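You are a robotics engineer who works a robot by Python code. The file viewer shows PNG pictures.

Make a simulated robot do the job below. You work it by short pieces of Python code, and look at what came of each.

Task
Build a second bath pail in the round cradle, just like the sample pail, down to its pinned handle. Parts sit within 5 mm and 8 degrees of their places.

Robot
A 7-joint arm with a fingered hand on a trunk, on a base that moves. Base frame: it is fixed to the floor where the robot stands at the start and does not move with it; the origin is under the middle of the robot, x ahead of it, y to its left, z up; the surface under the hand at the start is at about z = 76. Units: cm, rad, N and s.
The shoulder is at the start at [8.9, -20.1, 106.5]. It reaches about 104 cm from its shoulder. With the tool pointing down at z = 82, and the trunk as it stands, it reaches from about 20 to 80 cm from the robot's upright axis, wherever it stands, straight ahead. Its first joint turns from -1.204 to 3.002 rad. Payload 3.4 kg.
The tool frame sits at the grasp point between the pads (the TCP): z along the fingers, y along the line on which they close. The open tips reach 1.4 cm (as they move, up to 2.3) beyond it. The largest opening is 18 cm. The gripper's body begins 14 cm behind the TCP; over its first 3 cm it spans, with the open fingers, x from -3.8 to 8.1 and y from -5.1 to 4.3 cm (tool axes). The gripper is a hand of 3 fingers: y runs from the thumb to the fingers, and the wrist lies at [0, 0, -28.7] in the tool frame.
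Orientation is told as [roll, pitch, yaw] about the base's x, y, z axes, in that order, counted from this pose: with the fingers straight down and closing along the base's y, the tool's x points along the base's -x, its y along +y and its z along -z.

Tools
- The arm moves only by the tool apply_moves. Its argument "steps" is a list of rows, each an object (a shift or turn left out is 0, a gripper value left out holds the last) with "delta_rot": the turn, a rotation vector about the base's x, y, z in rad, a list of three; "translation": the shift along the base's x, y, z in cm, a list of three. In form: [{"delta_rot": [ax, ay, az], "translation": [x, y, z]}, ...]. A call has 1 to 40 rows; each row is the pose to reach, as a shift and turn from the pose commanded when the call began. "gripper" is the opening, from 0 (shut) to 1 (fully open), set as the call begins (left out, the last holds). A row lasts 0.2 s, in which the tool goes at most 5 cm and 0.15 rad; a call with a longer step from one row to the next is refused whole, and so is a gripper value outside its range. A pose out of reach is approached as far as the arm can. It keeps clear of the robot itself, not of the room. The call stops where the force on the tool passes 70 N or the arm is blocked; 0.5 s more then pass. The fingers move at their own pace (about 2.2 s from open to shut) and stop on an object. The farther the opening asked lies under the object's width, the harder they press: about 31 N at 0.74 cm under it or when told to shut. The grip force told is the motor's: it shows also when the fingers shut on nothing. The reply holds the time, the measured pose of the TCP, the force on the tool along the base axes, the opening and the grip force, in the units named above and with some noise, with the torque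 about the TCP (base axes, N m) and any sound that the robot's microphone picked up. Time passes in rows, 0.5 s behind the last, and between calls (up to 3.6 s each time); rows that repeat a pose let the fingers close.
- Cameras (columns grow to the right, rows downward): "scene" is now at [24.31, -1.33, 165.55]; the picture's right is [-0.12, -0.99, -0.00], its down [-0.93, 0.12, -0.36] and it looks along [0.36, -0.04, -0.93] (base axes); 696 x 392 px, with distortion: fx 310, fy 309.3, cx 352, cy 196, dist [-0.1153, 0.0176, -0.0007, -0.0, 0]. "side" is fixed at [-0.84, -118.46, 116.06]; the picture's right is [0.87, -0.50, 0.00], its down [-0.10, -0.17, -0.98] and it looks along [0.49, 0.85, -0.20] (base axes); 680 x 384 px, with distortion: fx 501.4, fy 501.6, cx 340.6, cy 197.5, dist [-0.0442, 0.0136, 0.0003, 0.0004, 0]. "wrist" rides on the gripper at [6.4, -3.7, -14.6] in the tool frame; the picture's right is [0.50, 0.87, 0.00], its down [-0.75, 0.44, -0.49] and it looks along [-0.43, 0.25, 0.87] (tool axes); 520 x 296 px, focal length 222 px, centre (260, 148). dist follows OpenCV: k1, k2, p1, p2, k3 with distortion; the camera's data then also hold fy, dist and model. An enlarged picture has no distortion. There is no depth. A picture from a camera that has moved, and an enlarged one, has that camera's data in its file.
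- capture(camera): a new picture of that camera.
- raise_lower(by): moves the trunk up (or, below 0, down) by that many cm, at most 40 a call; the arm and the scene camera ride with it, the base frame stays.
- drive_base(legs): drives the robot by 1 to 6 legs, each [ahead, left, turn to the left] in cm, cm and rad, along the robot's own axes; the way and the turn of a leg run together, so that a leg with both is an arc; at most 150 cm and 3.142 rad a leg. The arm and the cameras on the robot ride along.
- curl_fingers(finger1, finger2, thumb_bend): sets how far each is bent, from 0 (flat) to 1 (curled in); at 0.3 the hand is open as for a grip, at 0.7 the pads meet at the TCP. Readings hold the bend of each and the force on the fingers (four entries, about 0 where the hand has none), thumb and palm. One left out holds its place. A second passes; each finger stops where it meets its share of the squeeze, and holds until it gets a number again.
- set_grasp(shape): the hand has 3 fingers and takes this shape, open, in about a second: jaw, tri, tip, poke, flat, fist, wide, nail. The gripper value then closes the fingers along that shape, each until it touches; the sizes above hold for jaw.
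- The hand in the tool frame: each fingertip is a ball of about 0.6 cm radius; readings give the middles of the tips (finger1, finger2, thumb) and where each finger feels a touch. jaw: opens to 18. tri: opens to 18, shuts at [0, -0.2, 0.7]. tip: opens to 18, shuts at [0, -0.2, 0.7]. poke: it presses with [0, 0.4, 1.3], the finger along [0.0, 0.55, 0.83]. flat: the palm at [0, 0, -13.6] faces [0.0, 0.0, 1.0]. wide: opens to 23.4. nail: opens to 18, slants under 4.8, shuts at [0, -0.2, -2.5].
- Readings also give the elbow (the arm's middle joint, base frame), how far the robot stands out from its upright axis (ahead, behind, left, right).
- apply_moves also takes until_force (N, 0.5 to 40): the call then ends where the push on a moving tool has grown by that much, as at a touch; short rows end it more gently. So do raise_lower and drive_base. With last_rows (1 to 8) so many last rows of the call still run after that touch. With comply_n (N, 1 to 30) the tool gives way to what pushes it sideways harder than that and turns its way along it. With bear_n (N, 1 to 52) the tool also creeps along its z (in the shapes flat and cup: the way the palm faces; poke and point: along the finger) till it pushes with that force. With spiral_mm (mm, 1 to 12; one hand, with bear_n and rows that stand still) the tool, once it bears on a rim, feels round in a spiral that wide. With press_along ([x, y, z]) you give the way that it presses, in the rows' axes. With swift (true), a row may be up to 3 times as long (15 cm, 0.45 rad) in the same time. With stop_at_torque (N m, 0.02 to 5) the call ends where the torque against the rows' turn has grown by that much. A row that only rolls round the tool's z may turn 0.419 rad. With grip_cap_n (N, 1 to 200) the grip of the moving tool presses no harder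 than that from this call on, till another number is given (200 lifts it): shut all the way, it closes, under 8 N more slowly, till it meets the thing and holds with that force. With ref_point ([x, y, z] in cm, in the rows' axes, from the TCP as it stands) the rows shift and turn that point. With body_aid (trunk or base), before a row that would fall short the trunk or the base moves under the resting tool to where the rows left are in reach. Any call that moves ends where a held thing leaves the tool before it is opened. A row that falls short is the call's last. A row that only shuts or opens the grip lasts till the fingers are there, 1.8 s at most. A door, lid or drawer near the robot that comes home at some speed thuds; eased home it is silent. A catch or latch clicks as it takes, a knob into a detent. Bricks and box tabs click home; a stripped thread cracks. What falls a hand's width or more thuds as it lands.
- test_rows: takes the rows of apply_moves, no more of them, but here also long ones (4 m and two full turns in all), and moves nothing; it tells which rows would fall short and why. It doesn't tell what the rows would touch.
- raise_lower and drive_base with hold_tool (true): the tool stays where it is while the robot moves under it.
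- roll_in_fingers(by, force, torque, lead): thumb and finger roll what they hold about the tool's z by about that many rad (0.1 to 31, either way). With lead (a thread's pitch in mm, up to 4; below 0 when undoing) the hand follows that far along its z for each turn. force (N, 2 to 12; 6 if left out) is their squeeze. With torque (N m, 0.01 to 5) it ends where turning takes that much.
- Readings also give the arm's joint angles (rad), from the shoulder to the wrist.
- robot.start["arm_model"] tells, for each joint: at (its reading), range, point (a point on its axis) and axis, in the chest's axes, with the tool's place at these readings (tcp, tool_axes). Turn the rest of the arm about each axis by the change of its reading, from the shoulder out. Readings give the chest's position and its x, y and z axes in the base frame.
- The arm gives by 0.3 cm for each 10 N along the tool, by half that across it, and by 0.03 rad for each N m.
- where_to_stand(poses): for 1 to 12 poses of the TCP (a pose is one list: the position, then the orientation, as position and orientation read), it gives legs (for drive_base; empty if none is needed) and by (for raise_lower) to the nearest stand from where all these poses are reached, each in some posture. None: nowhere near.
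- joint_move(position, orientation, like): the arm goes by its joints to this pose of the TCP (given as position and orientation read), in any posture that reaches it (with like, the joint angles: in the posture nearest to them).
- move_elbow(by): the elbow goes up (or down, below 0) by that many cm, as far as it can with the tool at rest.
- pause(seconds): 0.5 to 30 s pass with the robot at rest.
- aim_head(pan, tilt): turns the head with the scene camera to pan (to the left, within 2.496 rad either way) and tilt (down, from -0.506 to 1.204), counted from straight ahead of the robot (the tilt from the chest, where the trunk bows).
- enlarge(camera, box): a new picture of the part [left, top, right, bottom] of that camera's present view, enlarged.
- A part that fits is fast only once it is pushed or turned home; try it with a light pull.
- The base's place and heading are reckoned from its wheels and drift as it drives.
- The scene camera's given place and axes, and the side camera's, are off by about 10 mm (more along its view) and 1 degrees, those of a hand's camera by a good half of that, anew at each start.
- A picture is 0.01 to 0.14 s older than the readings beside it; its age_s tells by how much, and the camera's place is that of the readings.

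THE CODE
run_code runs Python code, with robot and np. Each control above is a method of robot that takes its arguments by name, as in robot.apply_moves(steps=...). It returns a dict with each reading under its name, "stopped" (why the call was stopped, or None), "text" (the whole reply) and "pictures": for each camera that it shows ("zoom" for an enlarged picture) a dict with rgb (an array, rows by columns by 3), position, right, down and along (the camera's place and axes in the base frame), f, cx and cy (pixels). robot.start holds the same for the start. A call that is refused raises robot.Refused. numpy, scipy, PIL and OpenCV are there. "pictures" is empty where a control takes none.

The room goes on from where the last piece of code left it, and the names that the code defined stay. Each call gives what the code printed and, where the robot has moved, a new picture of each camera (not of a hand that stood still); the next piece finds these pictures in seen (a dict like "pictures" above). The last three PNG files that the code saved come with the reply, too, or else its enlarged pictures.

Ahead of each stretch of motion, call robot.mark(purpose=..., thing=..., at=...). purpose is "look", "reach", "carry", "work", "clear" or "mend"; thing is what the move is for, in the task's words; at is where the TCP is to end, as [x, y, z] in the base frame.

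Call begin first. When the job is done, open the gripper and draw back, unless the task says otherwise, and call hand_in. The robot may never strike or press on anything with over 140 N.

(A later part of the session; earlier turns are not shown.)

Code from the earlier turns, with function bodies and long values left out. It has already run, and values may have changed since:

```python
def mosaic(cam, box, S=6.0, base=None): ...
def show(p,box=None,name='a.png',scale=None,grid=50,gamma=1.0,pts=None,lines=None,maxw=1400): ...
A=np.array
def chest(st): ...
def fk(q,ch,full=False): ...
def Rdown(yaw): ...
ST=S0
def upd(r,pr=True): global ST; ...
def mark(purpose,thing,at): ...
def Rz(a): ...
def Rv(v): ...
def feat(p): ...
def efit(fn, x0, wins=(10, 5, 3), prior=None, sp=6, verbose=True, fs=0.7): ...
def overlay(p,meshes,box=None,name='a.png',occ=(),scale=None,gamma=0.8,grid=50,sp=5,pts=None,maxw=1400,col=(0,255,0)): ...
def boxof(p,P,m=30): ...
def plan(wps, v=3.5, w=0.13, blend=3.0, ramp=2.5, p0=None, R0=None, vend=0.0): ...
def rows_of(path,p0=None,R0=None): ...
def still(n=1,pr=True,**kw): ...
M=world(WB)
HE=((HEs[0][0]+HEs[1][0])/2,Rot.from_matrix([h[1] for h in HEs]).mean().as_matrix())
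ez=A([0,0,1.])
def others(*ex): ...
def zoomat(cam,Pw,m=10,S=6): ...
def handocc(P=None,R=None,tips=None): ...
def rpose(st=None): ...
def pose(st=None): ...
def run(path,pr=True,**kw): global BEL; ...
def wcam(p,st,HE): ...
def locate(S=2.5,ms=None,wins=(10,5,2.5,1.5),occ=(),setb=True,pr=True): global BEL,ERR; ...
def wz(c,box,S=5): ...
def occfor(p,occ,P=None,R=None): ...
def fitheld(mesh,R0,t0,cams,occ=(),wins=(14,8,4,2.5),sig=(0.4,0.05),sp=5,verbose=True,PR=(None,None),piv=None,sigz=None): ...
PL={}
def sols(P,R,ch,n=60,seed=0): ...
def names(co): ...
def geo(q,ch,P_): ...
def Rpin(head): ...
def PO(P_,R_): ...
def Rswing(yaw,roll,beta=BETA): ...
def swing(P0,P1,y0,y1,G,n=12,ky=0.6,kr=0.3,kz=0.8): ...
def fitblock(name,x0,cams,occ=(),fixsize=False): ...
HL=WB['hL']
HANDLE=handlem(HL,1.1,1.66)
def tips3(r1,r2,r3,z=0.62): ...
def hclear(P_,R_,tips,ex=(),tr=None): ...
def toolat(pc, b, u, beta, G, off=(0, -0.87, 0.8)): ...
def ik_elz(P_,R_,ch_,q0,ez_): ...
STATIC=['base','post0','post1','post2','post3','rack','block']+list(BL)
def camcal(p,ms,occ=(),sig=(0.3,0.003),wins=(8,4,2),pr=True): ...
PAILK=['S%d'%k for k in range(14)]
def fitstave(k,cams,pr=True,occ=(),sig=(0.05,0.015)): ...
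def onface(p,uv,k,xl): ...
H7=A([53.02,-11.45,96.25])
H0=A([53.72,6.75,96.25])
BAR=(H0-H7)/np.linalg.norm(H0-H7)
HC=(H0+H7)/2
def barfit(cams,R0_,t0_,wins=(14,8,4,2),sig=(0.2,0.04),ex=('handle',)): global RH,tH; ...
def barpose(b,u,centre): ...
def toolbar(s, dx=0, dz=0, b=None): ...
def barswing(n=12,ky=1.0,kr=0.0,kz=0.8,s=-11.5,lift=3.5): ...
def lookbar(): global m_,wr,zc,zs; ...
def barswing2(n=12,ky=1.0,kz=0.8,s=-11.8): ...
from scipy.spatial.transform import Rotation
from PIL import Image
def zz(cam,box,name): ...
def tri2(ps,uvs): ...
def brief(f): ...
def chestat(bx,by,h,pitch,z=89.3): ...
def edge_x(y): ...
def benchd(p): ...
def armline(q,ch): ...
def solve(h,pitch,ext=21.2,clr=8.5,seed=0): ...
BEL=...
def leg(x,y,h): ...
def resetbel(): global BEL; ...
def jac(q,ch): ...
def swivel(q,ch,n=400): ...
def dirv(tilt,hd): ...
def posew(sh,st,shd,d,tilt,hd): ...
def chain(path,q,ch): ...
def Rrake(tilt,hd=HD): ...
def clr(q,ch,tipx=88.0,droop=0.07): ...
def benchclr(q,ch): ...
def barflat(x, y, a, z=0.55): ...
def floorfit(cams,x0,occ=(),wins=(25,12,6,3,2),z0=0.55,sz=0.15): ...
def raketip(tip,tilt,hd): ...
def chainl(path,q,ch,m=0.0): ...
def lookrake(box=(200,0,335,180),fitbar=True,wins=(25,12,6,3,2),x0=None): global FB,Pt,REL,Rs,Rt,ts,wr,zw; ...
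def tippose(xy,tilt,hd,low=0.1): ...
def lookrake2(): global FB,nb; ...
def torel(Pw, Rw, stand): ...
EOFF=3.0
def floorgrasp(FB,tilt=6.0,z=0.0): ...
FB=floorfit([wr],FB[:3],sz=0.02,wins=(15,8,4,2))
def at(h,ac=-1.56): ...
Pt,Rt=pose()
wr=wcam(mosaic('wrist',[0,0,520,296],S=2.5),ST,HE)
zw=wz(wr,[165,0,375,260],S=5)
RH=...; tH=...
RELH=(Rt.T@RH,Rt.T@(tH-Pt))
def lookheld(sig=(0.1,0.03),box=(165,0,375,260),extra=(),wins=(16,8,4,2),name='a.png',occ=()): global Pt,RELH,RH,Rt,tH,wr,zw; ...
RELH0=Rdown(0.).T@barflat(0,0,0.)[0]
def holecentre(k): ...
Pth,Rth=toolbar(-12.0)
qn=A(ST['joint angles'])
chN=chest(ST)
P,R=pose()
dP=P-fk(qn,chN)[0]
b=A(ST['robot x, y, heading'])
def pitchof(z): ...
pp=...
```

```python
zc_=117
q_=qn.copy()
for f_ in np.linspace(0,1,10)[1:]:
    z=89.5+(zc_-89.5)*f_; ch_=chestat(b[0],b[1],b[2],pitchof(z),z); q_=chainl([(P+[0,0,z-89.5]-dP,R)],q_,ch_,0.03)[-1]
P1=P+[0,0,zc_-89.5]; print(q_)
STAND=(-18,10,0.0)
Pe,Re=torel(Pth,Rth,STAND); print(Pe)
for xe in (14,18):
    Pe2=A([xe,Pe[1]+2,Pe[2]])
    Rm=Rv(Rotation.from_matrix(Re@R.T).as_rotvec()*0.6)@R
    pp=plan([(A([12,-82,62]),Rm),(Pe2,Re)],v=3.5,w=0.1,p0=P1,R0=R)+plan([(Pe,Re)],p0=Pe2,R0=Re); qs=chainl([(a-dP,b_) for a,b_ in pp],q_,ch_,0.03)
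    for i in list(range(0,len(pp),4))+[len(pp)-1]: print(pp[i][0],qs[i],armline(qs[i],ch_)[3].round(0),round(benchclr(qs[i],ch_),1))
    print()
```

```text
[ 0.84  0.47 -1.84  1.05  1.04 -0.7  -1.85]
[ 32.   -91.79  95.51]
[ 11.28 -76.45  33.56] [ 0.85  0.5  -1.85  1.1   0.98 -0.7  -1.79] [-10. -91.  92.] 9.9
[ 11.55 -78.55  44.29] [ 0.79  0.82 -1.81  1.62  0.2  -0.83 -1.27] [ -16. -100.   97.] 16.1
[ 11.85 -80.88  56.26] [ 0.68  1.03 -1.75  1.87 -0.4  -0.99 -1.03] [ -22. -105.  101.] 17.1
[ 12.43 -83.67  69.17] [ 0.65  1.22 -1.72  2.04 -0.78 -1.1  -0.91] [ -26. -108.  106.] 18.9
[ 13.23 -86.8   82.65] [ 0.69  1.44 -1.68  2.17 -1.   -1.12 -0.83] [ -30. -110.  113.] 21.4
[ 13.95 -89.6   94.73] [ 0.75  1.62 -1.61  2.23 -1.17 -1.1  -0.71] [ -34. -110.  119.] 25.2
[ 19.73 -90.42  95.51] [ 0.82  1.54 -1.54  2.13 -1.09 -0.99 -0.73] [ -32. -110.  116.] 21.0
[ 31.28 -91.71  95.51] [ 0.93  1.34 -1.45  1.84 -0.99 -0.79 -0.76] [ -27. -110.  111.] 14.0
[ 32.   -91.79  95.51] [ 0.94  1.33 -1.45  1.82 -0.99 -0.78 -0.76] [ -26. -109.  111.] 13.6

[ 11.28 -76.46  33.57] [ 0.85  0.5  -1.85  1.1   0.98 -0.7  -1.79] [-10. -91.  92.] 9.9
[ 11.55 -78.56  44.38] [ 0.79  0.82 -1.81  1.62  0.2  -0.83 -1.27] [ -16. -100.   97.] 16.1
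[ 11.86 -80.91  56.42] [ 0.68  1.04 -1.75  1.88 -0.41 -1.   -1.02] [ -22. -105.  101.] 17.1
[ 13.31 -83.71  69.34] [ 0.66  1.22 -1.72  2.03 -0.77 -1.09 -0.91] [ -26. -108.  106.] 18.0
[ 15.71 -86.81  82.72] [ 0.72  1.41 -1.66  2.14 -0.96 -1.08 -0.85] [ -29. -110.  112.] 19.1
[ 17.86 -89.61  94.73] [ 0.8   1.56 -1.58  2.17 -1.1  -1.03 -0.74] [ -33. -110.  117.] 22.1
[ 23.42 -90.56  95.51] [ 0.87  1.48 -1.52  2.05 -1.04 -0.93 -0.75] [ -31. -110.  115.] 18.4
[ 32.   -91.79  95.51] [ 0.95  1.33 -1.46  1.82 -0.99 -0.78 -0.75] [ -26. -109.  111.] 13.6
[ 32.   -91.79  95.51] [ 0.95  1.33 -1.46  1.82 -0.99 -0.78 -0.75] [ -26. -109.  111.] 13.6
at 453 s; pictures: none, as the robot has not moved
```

```python
mark('carry','handle',Pth)
r=robot.raise_lower(by=27.5); upd(r); resetbel(); print(ST['chest position'])
if not ST['stopped']:
    P,R=pose(); Pe,Re=torel(Pth,Rth,STAND); Pe2=A([17,Pe[1]+1.5,Pe[2]+0.5])
    Rm=Rv(Rotation.from_matrix(Re@R.T).as_rotvec()*0.6)@R
    pp=plan([(A([12,-82,62]),Rm),(Pe2,Re)],v=3.3,w=0.1,blend=4,ramp=3)
    t=robot.test_rows(steps=rows_of(pp))['text']; print(len(pp),t)
    if 'every row' in t:
        run(pp); resetbel(); lookheld()
```

```text
t 457.2 stop None 
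 pos [11.81, -75.62, 32.91] ori [-0.012, 0.011, 1.211] F [0.1, -0.6, -0.4] M [-0.01, -0.02, -0.01] w 1.84 gf 15.3 
 tips [[0.38, 0.35, 0.59], [-0.43, 0.41, 0.54], [-0.05, -1.94, 0.64]] ff [0.0, 0.0, 0.0, 0.1, 14.5, 0.1] 
 q [0.716, 0.471, -1.576, 1.03, 0.904, -0.812, -1.943] elbow [-11.99, -86.3, 87.63]
 extra {'touch': [None, None, [0.0, -1.56, 0.49]]}
[-34.25, -52.31, 116.92]
24 every row is in reach
fingertips at the last pose, as now bent (base frame): [[18.3, -89.9, 95.8], [18.3, -89.1, 95.8], [18.2, -89.5, 98.1]]
t 463.2 stop None 
 pos [17.72, -89.49, 96.3] ori [-1.596, -0.01, 1.55] F [-0.1, 0.1, 0.1] M [-0.01, 0.0, -0.01] w 1.84 gf 15.3 
 tips [[0.38, 0.35, 0.59], [-0.43, 0.41, 0.54], [-0.05, -1.94, 0.64]] ff [0.0, 0.0, 0.0, 0.1, 14.5, 0.0] 
 q [0.38, 1.602, -1.159, 2.192, -1.131, -1.047, -0.71] elbow [-31.19, -110.71, 115.37]
 extra {'touch': [None, None, [0.06, -1.63, 0.45]], "joints allow a turn about the tool's z of": [3.665, -2.269]}
n [500] med 0.09 in1px 1.00
in hand rot [-10.    0.2  -1.1] tips in bar frame (width, height, length)
 [[ 0.93  1.17 -3.47]
 [ 0.89  1.22 -2.66]
 [ 0.58 -1.11 -3.09]] 
ends [ 16.79 -99.56  97.19] [ 17.37 -74.77  96.97]
a.png box [0, 0, 1050, 1300] scale 0.769
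at 463 s; pictures: scene, wrist, side, a.png
```

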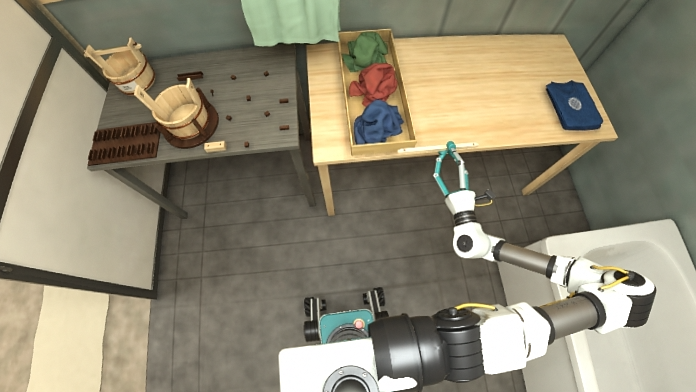

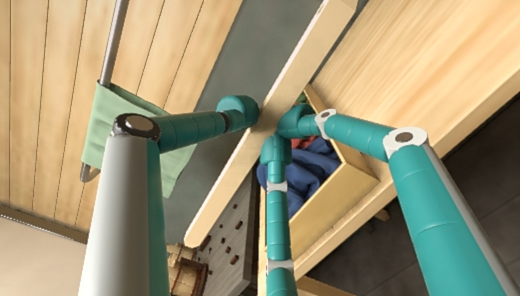

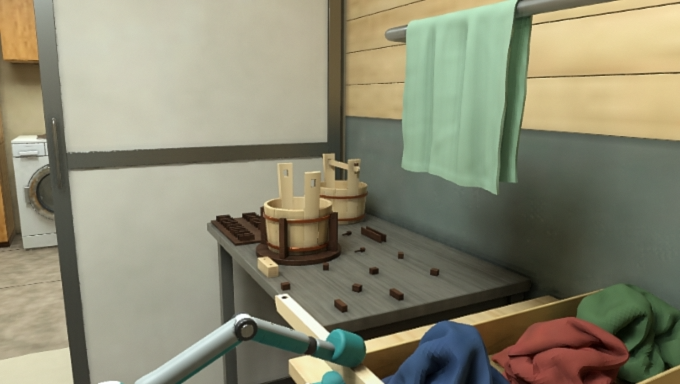

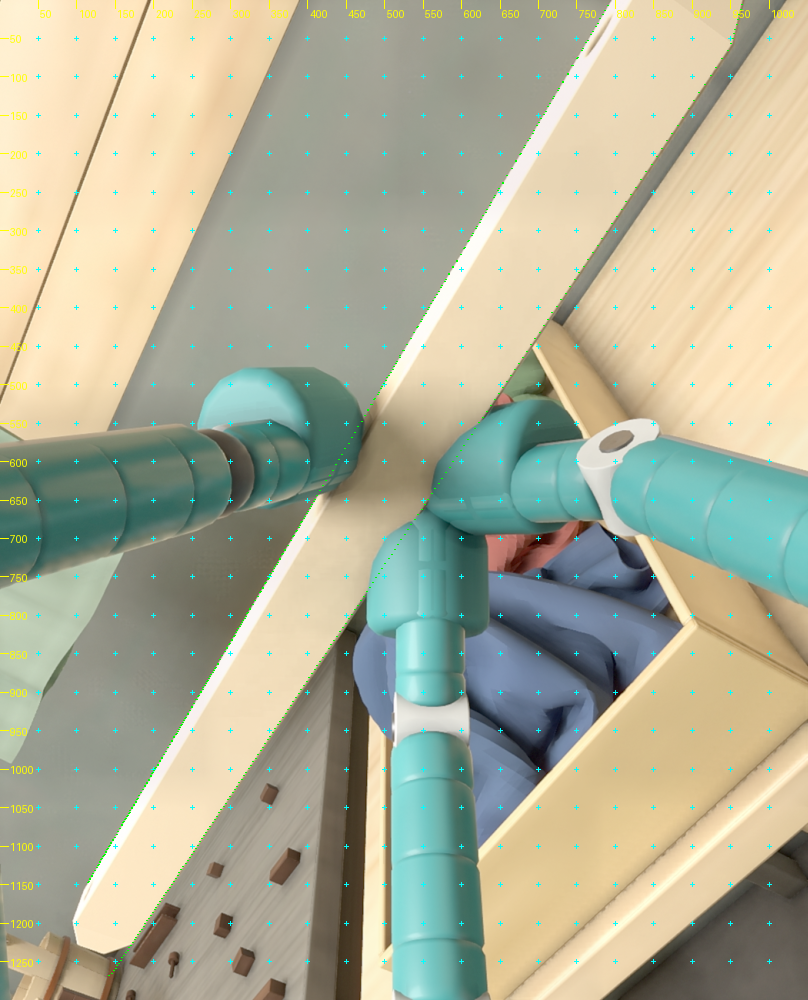

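```python
Rr_=Rv(np.radians([-1.2,1.0,-0.4]))@RELH0; RELH=(Rr_,A([-0.05,-1.94,0.64])-Rr_@A([-0.08,-1.21,-2.94])); RELHa=RELH
Pt,Rt=pose(); m_=HANDLE.moved(Rt@RELH[0],Pt+Rt@RELH[1])
overlay(zw,[m_],name='a.png',maxw=900,occ=handocc()[:-1],gamma=1.6)
zs=mosaic('side',[260,280,400,384],S=6); show(zs,name='b.png',gamma=1.5,grid=1000)
zc=zoomat('scene',m_.V,8); show(zc,name='c.png',gamma=2.0,grid=1000,scale=2)
```

```text
a.png box [0, 0, 1050, 1300] scale 0.769
b.png box [0, 0, 849, 631] scale 1.585
c.png box [0, 0, 730, 409] scale 2.000
at 463 s; pictures: a.png, b.png, c.png
```

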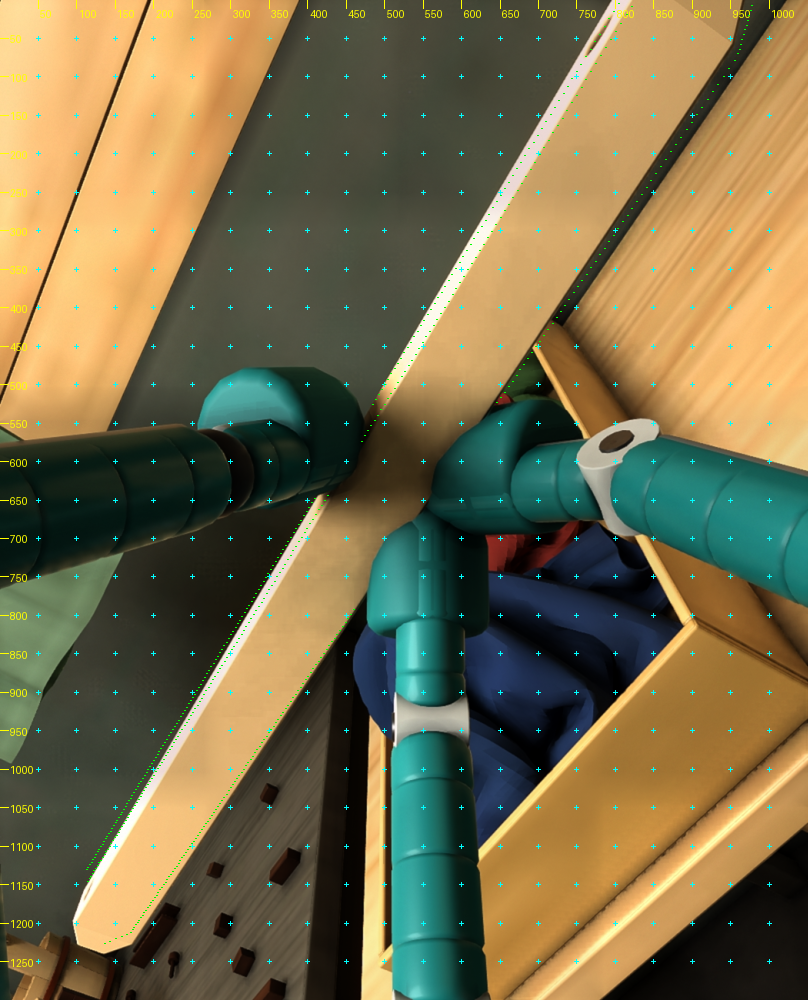

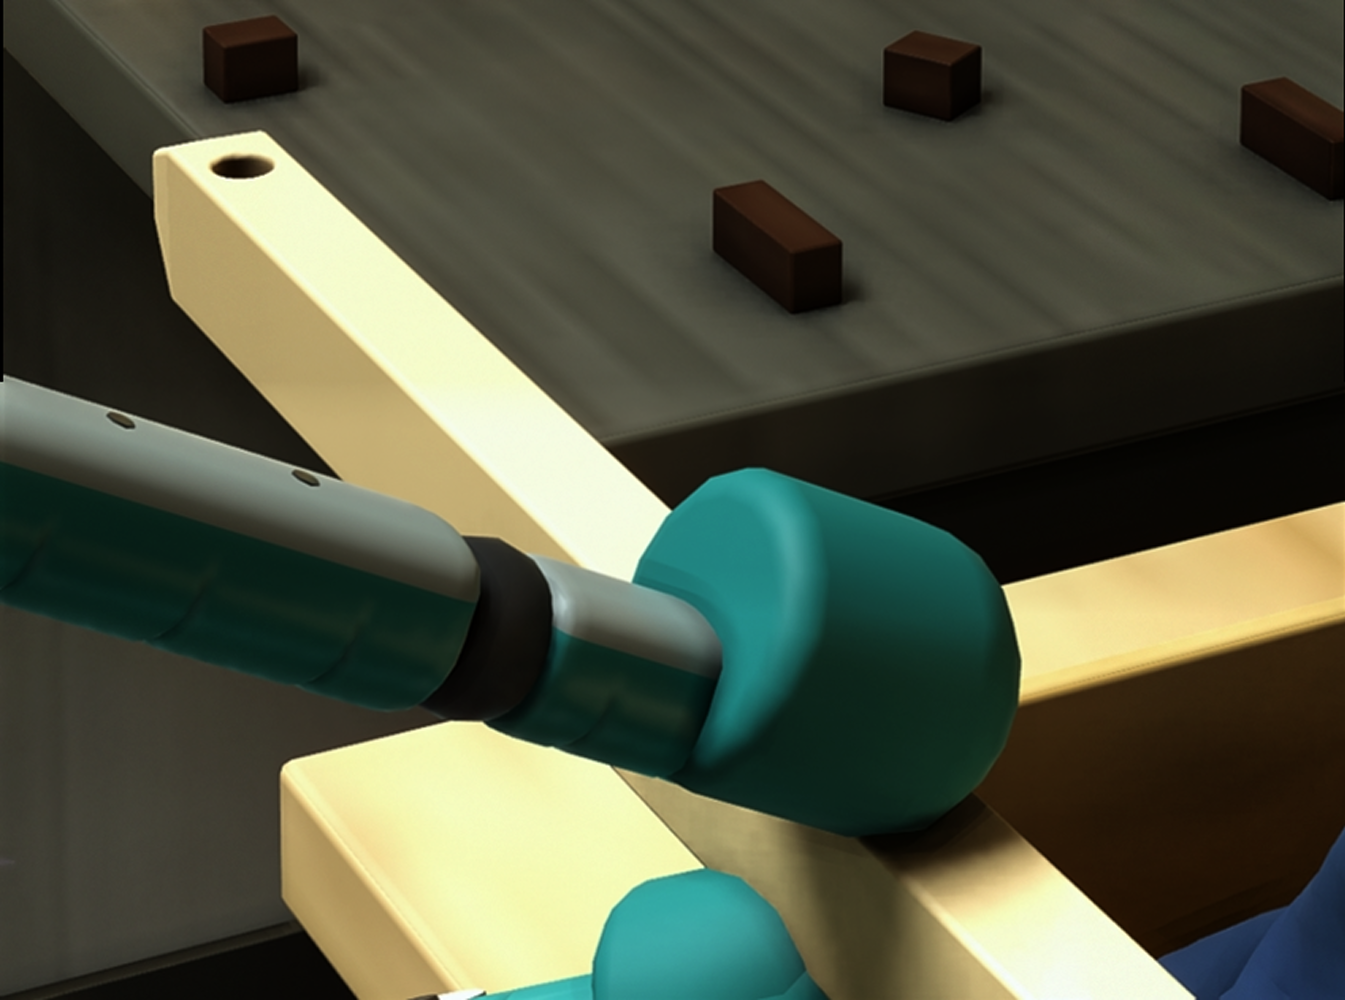

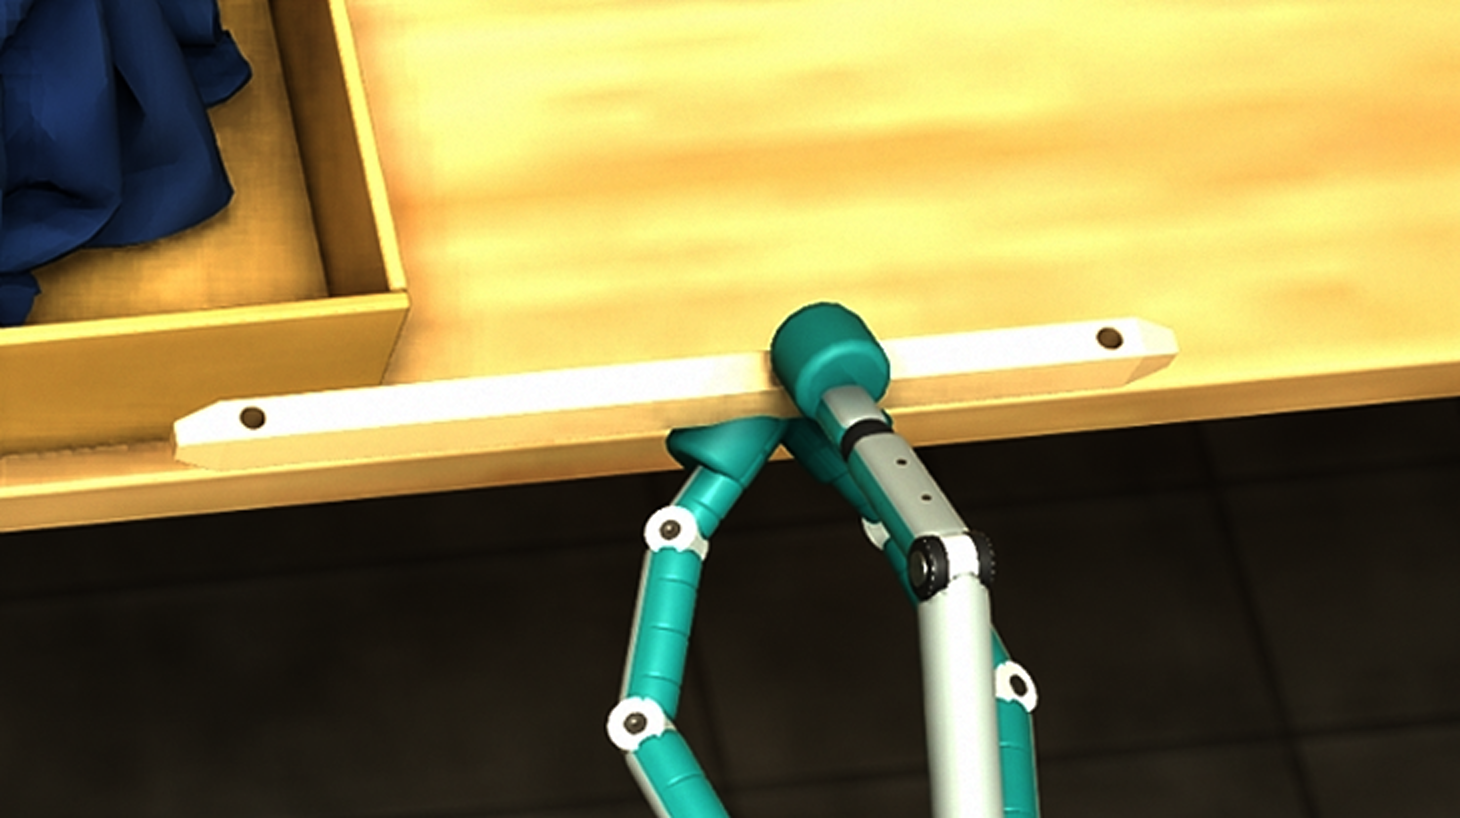

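```python
p=robot.enlarge(camera='side',box=[272,290,304,308])['pictures']['zoom']; im=p['rgb'].astype(float)
print(im.shape,p['f'])
im2=np.clip((im-120)/135,0,1)**2*255
Image.fromarray(np.r_[im,im2].astype(np.uint8)).save('b.png')
p=robot.enlarge(camera='wrist',box=[300,0,353,30])['pictures']['zoom']; im=p['rgb'].astype(float)
im2=np.clip((im-120)/135,0,1)**2*255
Image.fromarray(np.r_[im,im2].astype(np.uint8)).save('c.png')
```

```text
(385, 680, 3) 7621.8
at 463 s; pictures: b.png, c.png
```

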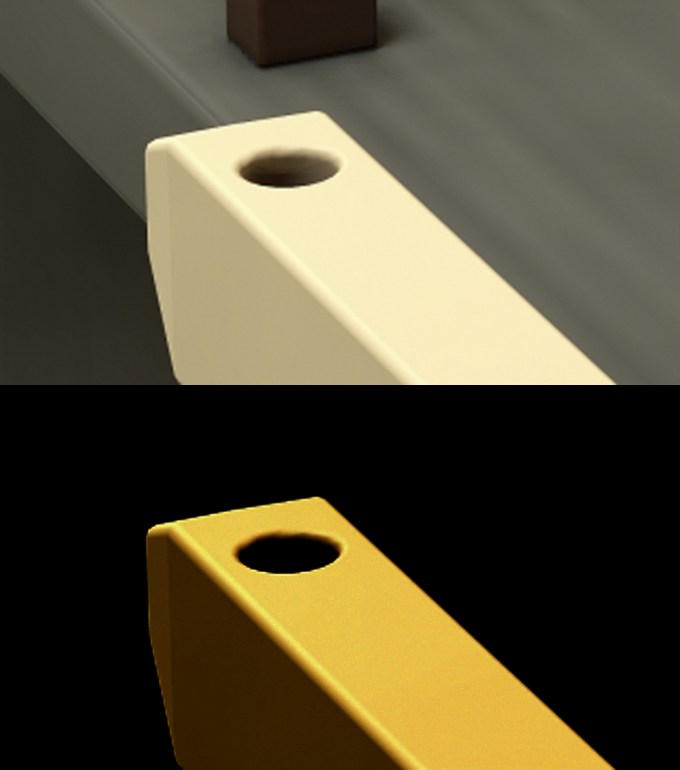

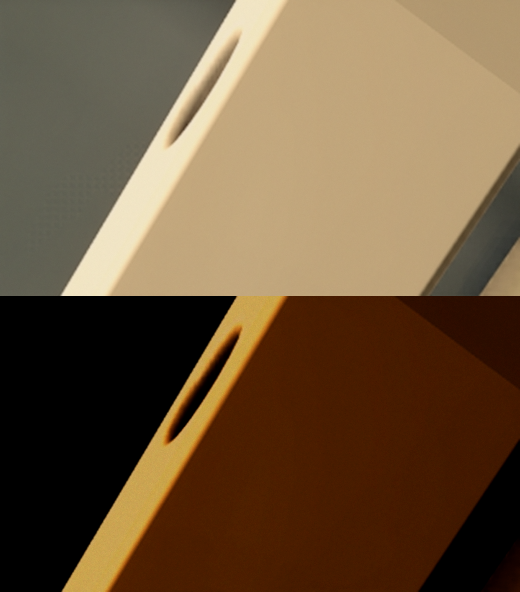

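```python
def fitbar(cams,occ=(),wins=(10,6,3,2),pr=(0.1,0.06,0.03,1.0,2.0,2.0),ref=None,verbose=True):
    # handle's pose in the hand; prior about ref
    global RELH,RH,tH
    R0_,t0_=RELH; Rf,tf=ref or RELH; Pt,Rt=pose()
    pv=A([0,0,-EOFF]); c0=t0_+R0_@pv; cf=tf+Rf@pv; r0=Rotation.from_matrix(R0_@Rf.T).as_rotvec()
    ocs=[]
    for p in cams: feat(p); ocs.append(occfor(p,list(occ),Pt,Rt))
    def rel(x): R_=Rv(x[3:])@R0_; return R_,c0+x[:3]-R_@pv
    def fn(x):
        R_,t_=rel(x); m=HANDLE.moved(Rt@R_,Pt+Rt@t_); return [(p,[m],oc) for p,oc in zip(cams,ocs)]
    sg=np.r_[pr[:3],np.radians(pr[3:])]
    x=efit(fn,np.zeros(6),wins,prior=lambda x:3*(x+np.r_[c0-cf,r0])/sg,sp=5,verbose=verbose)
    RELH=rel(x); RH,tH=Rt@RELH[0],Pt+Rt@RELH[1]
    Tl=(A(ST['fingertips'])-RELH[1])@RELH[0]
    print('in hand rot',np.degrees(Rotation.from_matrix(RELH[0]@RELH0.T).as_rotvec()).round(1),'tips',Tl.round(2).tolist())
    barinfo()
def barinfo():
    n_=np.cross(BAR,ez); f=lambda p:A([(p-HC)@BAR,(p-HC)@n_,p[2]-HC[2]]).round(2)
    print('tip (s,dx,dz)',f(tH+RH[:,2]*HL/2),'centre',f(tH),'rear',f(tH-RH[:,2]*HL/2),'roll',np.degrees(np.arcsin(-RH[:,1]@n_)).round(1))
    out=[]
    for s_ in (-9.1,9.1):
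        u=(s_-(tH-HC)@BAR)/(RH[:,2]@BAR); out.append(f(tH+RH[:,2]*u))
    print('axis at near hole',out[0],'far hole',out[1])
H7=holecentre(7); H0=holecentre(0); BAR=(H0-H7)/np.linalg.norm(H0-H7); HC=(H0+H7)/2
lg=leg(*STAND); print(lg)
mark('carry','handle',Pth)
r=robot.drive_base(legs=[lg]); upd(r); resetbel(); print(ST['robot x, y, heading'],pose()[0])
P,R=pose(); m_=HANDLE.moved(R@RELH[0],P+R@RELH[1])
c,Pt,Rt=locate(2.5,None,(45,30,20,10,5,2.5,1.5),occ=[m_])
m_=HANDLE.moved(Rt@RELH[0],Pt+Rt@RELH[1])
overlay(c,list(M.values())+[m_],name='a.png',occ=handocc()[:-1],maxw=1300)
zs=zoomat('side',np.r_[m_.V,M['S7'].V[M['S7'].V[:,2]>95]],15); overlay(zs,[m_,M['S7'],M['S0']],name='b.png',maxw=1300)
```

```text
[19.36, 61.86, 0.004]
t 467.2 stop None 
 pos [36.83, -28.25, 96.18] ori [-1.596, -0.01, 1.562] F [0.2, 0.1, -0.9] M [0.0, 0.0, 0.02] w 1.84 gf 15.0 
 tips [[0.38, 0.35, 0.59], [-0.32, 0.36, 0.49], [-0.05, -1.94, 0.64]] ff [0.0, 0.0, 0.0, 0.0, 14.2, 0.1] 
 q [0.379, 1.6, -1.159, 2.192, -1.131, -1.047, -0.71] elbow [-11.69, -49.77, 115.28]
 extra {'touch': [None, None, [0.03, -1.53, 0.58]]}
[-18.78, 8.53, 0.008] [ 36.26 -29.04  96.04]
n [972] med 0.43 in1px 0.86
true-believed [ 0.19 -0.07  0.18] [ 0.11  0.12 -1.02] true-reported [-0.38 -0.86  0.04] [ 0.11  0.12 -1.02]
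a.png box [0, 0, 1300, 740] scale 1.000
b.png box [0, 0, 681, 426] scale 1.909
at 467 s; pictures: scene, wrist, side, a.png, b.png
```

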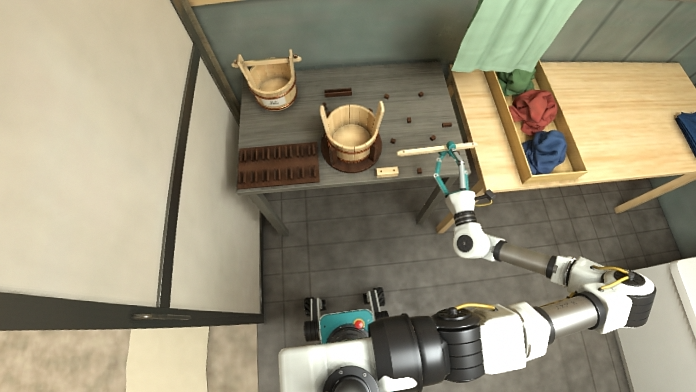

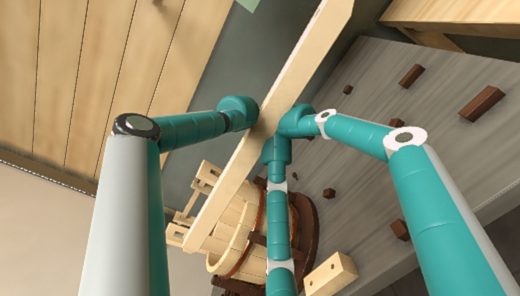

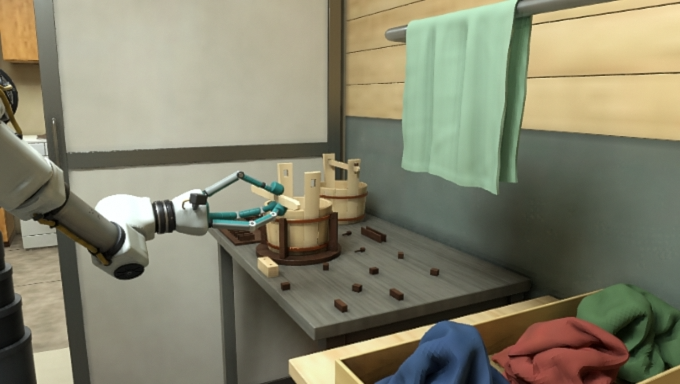

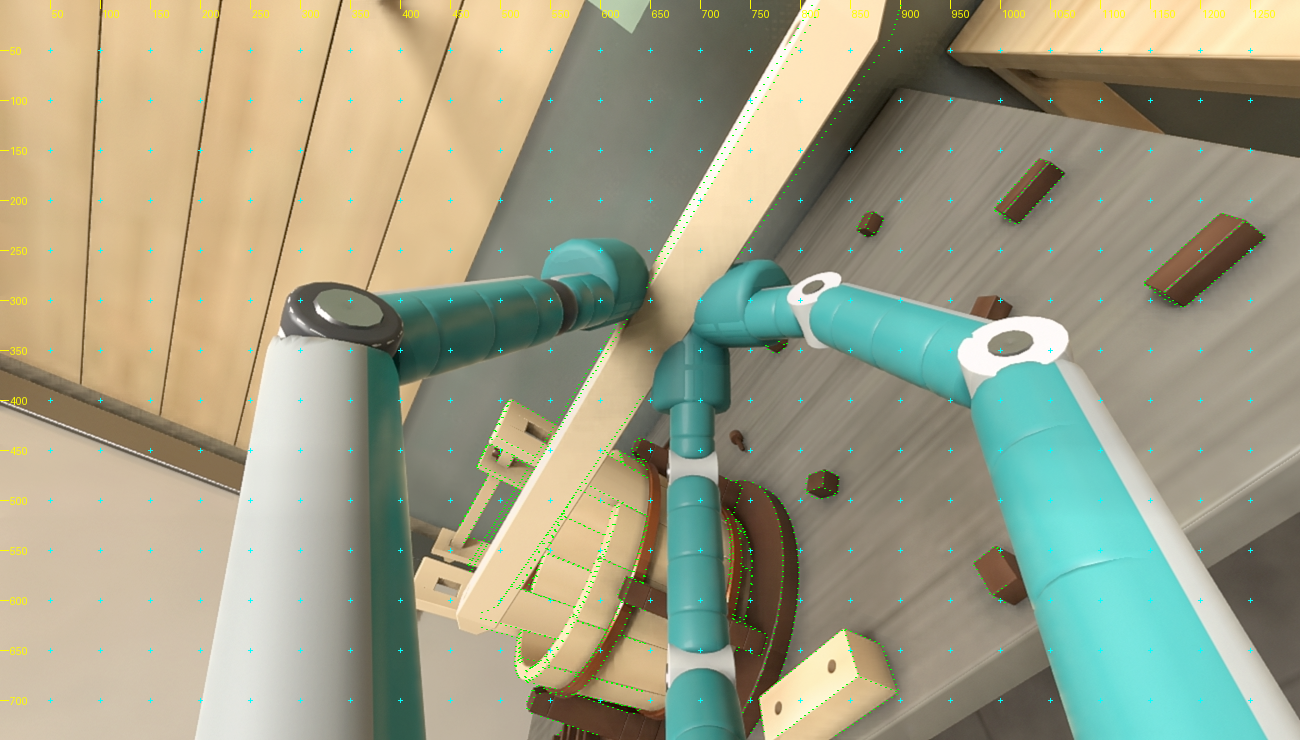

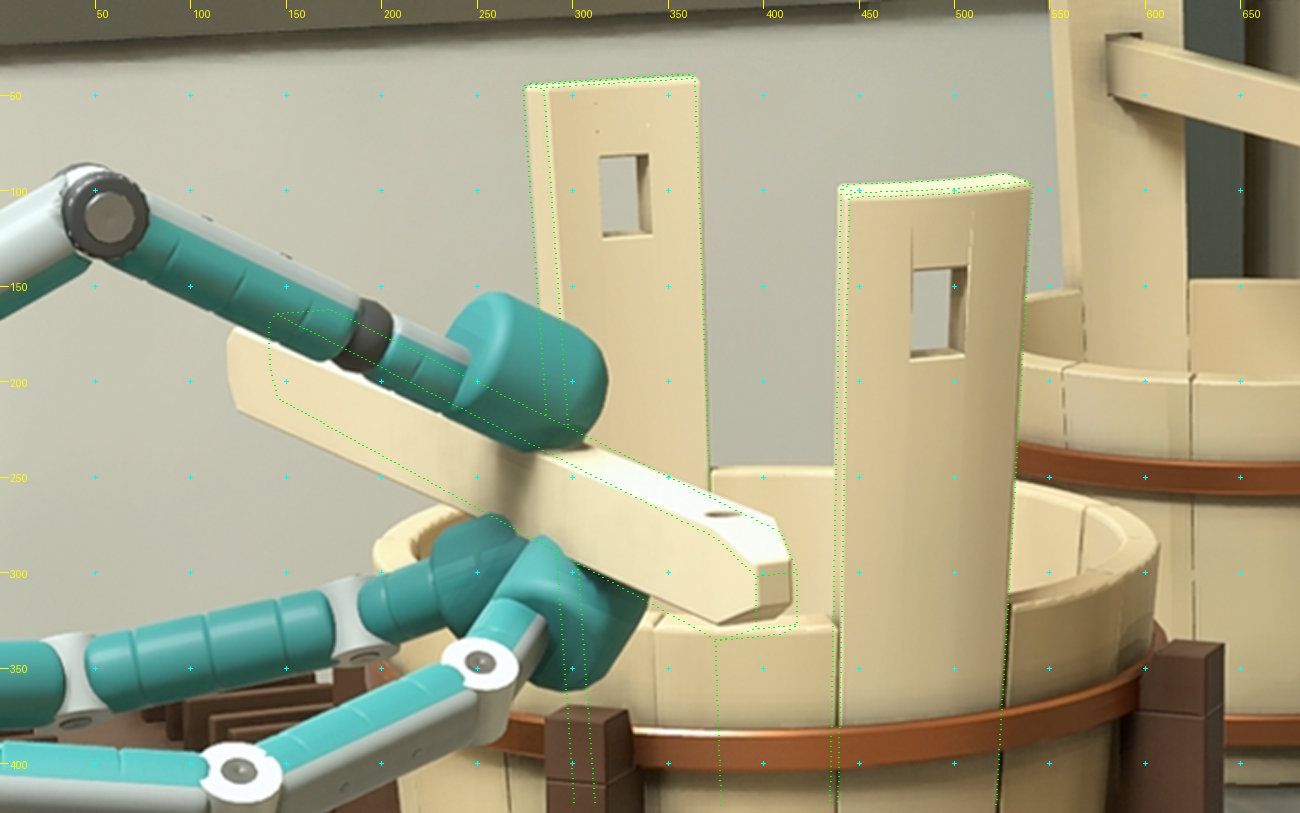

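```python
ERR=Pt-rpose()[0]; HERR=np.radians(-1.0)
if 'rows_of0' not in globals(): rows_of0=rows_of
def rows_of(path,p0=None,R0=None):
    Q=Rz(-HERR); return [dict(translation=[round(float(x),3) for x in Q@A(r['translation'])],delta_rot=[round(float(x),4) for x in Q@A(r['delta_rot'])]) for r in rows_of0(path,p0,R0)]
def resetbel():
    global BEL
    Pr,Rr_=rpose(); BEL=(Pr+ERR,Rz(HERR)@Rr_)
brief(camcal); brief(zoomat); brief(occfor); print(STATIC,PAILK)
def scenecam(pts,m=10):
    ms=[M[k] for k in STATIC+PAILK if k in M]
    return zoomat('scene',pts,m)
zc=zoomat('scene',np.r_[m_.V,M['base'].V,M['S7'].V,M['S0'].V],12)
overlay(zc,[m_]+[M[k] for k in STATIC+PAILK],name='c.png',maxw=1300)
```

```text
camcal (p, ms, occ=(), sig=(0.3, 0.003), wins=(8, 4, 2), pr=True) feat p () occfor p occ () =>oc; efit ms oc p <code> np .zeros 6 () wins sig <code> 5 pr ('prior', 'sp', 'verbose') () =>x; pr ? print cam shift x None 3 np .degrees x 3 None () () adj p x () RET;

zoomat (cam, Pw, m=10, S=6) SD robot .start pictures [] side [] () SCN seen scene [] () wcam robot .start pictures [] wrist [] ST HE () ('side', 'scene', 'wrist') cam [] =>base; boxof ('base', 'Pw') m () =>b; (696, 392) (680, 384) (520, 296) ('scene', 'side', 'wrist') cam [] =>('W_', 'H_'); max 0 b 0 [] () max 0 b 1 [] () min ('W_', 'b') 2 [] () min ('H_', 'b') 3 [] () =>b; mosaic ('cam', 'b') S ('S',) () =>p; SD SCN <code> ('side', 'scene', 'wrist') cam [] p () RET;

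occfor (p, occ, P=None, R=None) list occ () p .get cam () wrist bool(==) ? handocc ('P', 'R') () None -1 + RET; handocc ('P', 'R') () armocc () + + RET;

['base', 'post0', 'post1', 'post2', 'post3', 'rack', 'block', 'blk1', 'rest1', 'rest2', 'blk2', 'blk3', 'blk4', 'blk5', 'blk6'] ['S0', 'S1', 'S2', 'S3', 'S4', 'S5', 'S6', 'S7', 'S8', 'S9', 'S10', 'S11', 'S12', 'S13']
c.png box [0, 0, 1146, 603] scale 1.134
at 467 s; pictures: c.png
```

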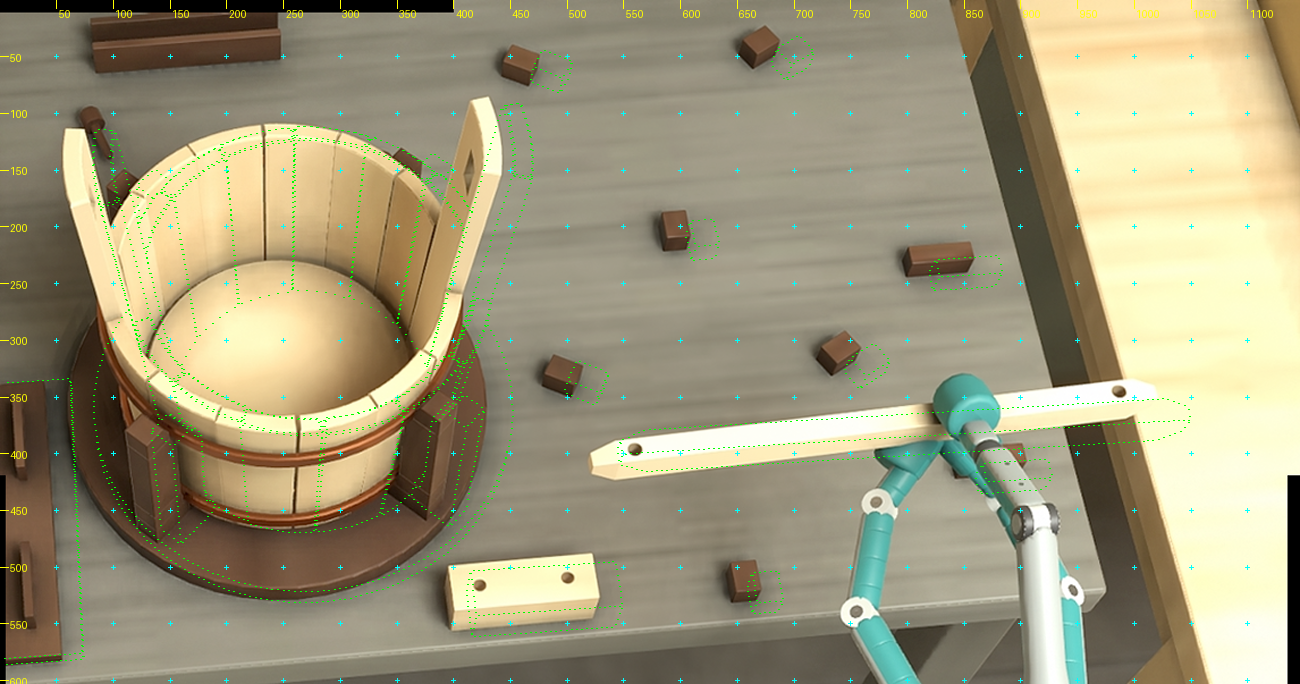

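```python
def odofix(p):
    q=dict(p); Q=Rz(HERR); Pr=rpose()[0]
    q['position']=Pr+ERR+Q@(p['position']-Pr)
    for k in ('right','down','along'): q[k]=Q@p[k]
    return q
def scenecam(pts,occ=(),pr=True):
    p=odofix(zoomat('scene',np.r_[pts,M['base'].V,M['S7'].V,M['S0'].V],14))
    return camcal(p,[M[k] for k in STATIC+PAILK],occ=occ,sig=(0.5,0.005),wins=(14,8,4,2),pr=pr)
def lookthread(loc=True,scene=True,wins=(12,6,3,2),showw=True):
    global c,Pt,Rt,zw,zs,zc,m_
    P,R=pose(); m_=HANDLE.moved(R@RELH[0],P+R@RELH[1])
    c,Pt,Rt=locate(2.5,None,(10,5,2.5,1.5),occ=[m_],setb=loc)
    zw=wz(c,[150,0,375,285],S=4)
    zs=zoomat('side',np.r_[m_.V,M['S7'].V[M['S7'].V[:,2]>95],M['S0'].V[M['S0'].V[:,2]>95]],15)
    zc=scenecam(m_.V,occ=[m_],pr=False)
    fitbar([zw,zs,zc],occ=others(),wins=wins,ref=RELHa,pr=(0.15,0.06,0.04,1.0,4.0,3.0))
    m_=HANDLE.moved(RH,tH); ms=[m_,M['S7'],M['S0']]
    overlay(zw,ms,name='a.png',occ=handocc()[:-1],maxw=900,gamma=1.2); overlay(zs,ms,name='b.png',maxw=1300,gamma=1.2); overlay(zc,ms,boxof(zc,np.r_[m_.V,M['S7'].V[M['S7'].V[:,2]>95],M['S0'].V[M['S0'].V[:,2]>95]],40),name='c.png',maxw=1300,gamma=1.2)
Rr_=Rv(np.radians([-1.2,-1.0,-1.3]))@RELH0; RELH=(Rr_,A([-0.05,-1.94,0.64])-Rr_@A([-0.08,-1.21,-2.94]))
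lookthread()
```

```text
n [986] med 0.44 in1px 0.85
true-believed [-0.    0.01  0.01] [-0.01  0.01 -0.02] true-reported [-0.38 -0.85  0.05] [ 0.09  0.13 -1.04]
n [378, 69, 161] med 0.39 in1px 0.74
in hand rot [-1.5 -2.  -1.3] tips [[-0.07, 1.09, -3.49], [-0.14, 1.09, -2.79], [-0.06, -1.21, -3.12]]
tip (s,dx,dz) [-11.86 -15.95   0.54] centre [-24.24 -15.39   0.69] rear [-36.63 -14.83   0.83] roll 0.2
axis at near hole [ -9.1  -16.07   0.51] far hole [  9.1  -16.9    0.29]
a.png box [0, 0, 900, 1140] scale 0.877
b.png box [0, 0, 681, 474] scale 1.909
c.png box [26, 58, 1071, 477] scale 1.244
at 467 s; pictures: a.png, b.png, c.png
```

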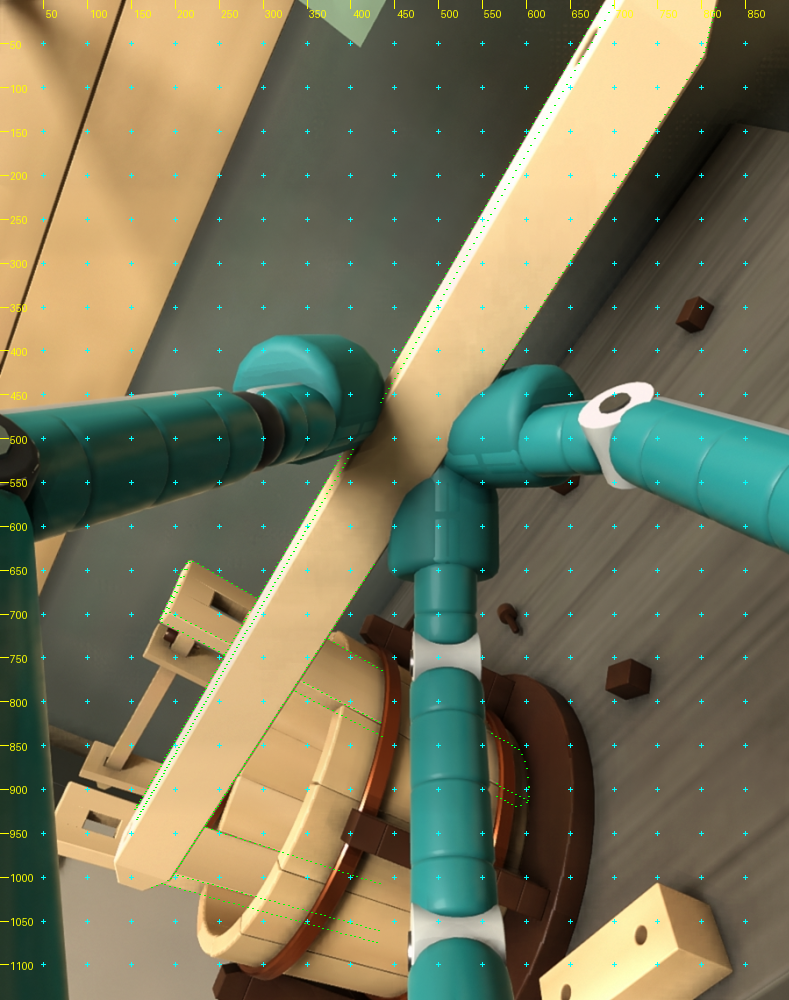

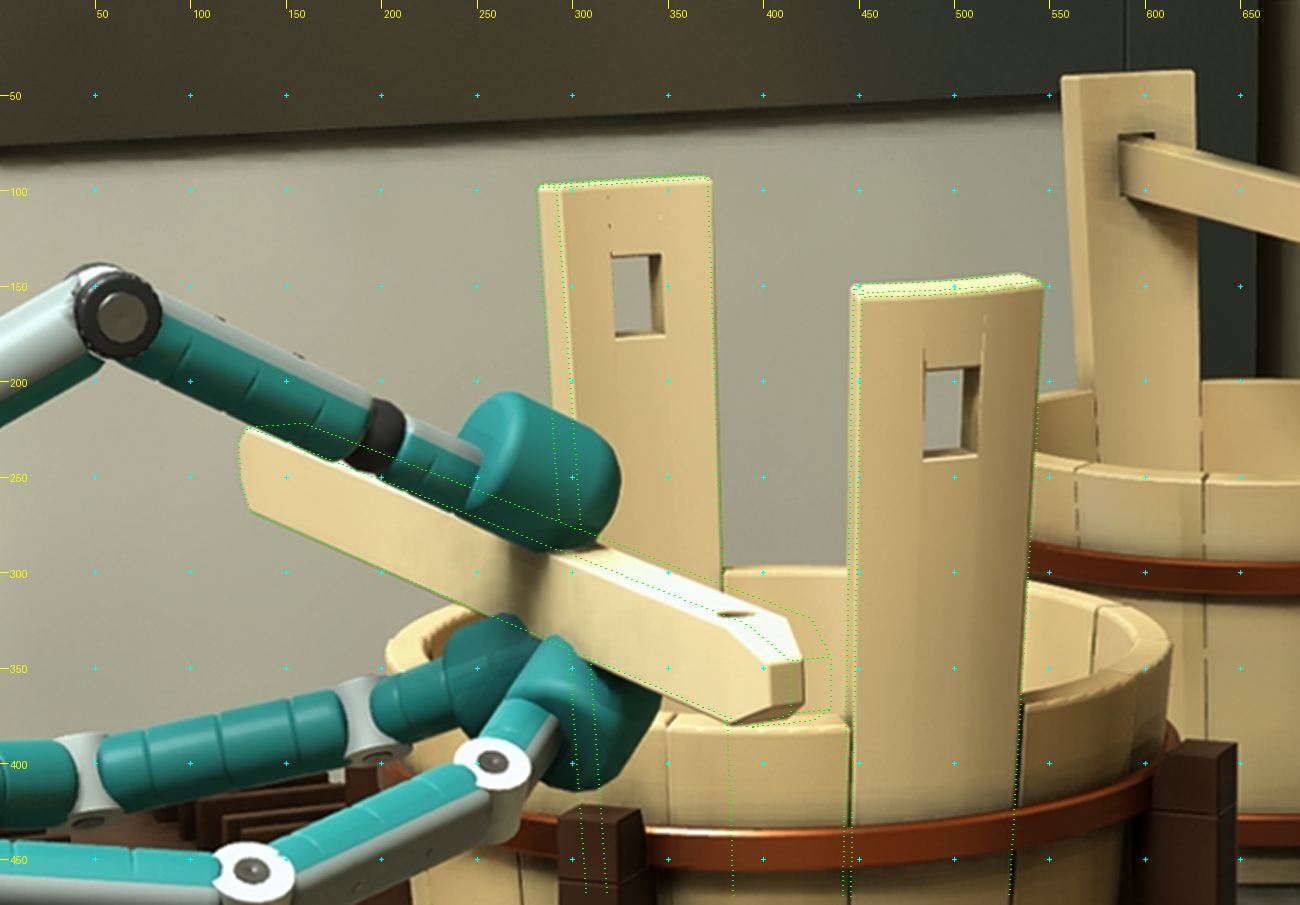

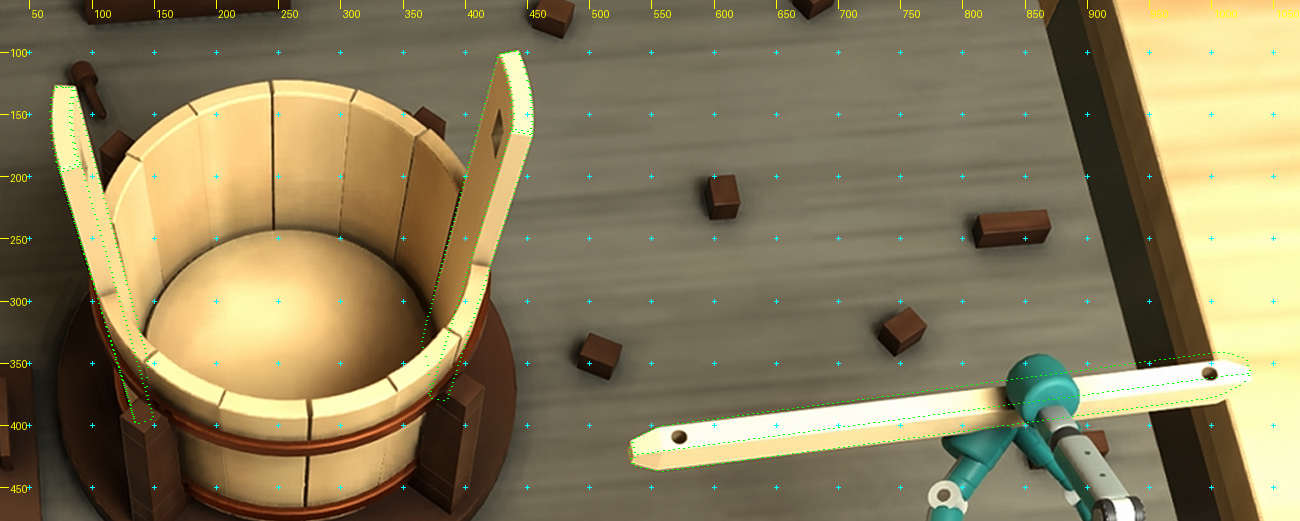

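```python
def fitworld(cams,R0_,t0_,wins=(16,10,6,3,2),occ=(),sg=(0.5,0.5,0.3,3,1.0,3),verbose=True):
    Pt,Rt=pose(); ocs=[]
    for p in cams: feat(p); ocs.append(occfor(p,list(occ),Pt,Rt))
    def w(x): return Rv(x[3:])@R0_,t0_+x[:3]
    fn=lambda x:[(p,[HANDLE.moved(*w(x))],oc) for p,oc in zip(cams,ocs)]
    s_=np.r_[sg[:3],np.radians(sg[3:])]
    return w(efit(fn,np.zeros(6),wins,prior=lambda x:x/s_,sp=4,verbose=verbose))
RH,tH=fitworld([zs,zc],Rz(np.radians(-1.0))@RH,tH-[0.2,0,0],occ=others()); barinfo()
Rw_,tw_=RH,tH
m_=HANDLE.moved(RH,tH); ms=[m_,M['S7'],M['S0']]
overlay(zs,ms,name='b.png',maxw=1300,gamma=1.2); overlay(zc,ms,boxof(zc,np.r_[m_.V,M['S7'].V[M['S7'].V[:,2]>95],M['S0'].V[M['S0'].V[:,2]>95]],40),name='c.png',maxw=1300,gamma=1.2)
fitbar([zw],ref=RELHa,pr=(0.15,0.06,0.04,1.0,4.0,3.0),wins=(6,3,2))
```

```text
n [133, 318] med 0.22 in1px 0.92
tip (s,dx,dz) [-11.8  -15.96   0.64] centre [-24.19 -15.56   0.72] rear [-36.58 -15.15   0.79] roll -3.2
axis at near hole [ -9.1  -16.05   0.62] far hole [  9.1  -16.65   0.5 ]
b.png box [0, 0, 681, 474] scale 1.909
c.png box [26, 58, 1072, 476] scale 1.243
n [373] med 0.16 in1px 0.94
in hand rot [-1.9 -0.8 -1.5] tips [[-0.09, 1.09, -3.53], [-0.18, 1.09, -2.83], [-0.11, -1.21, -3.16]]
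tip (s,dx,dz) [-11.81 -15.61   0.49] centre [-24.2  -15.29   0.67] rear [-36.6  -14.97   0.86] roll 0.6
axis at near hole [ -9.1  -15.67   0.44] far hole [  9.1  -16.14   0.17]
at 467 s; pictures: b.png, c.png
```

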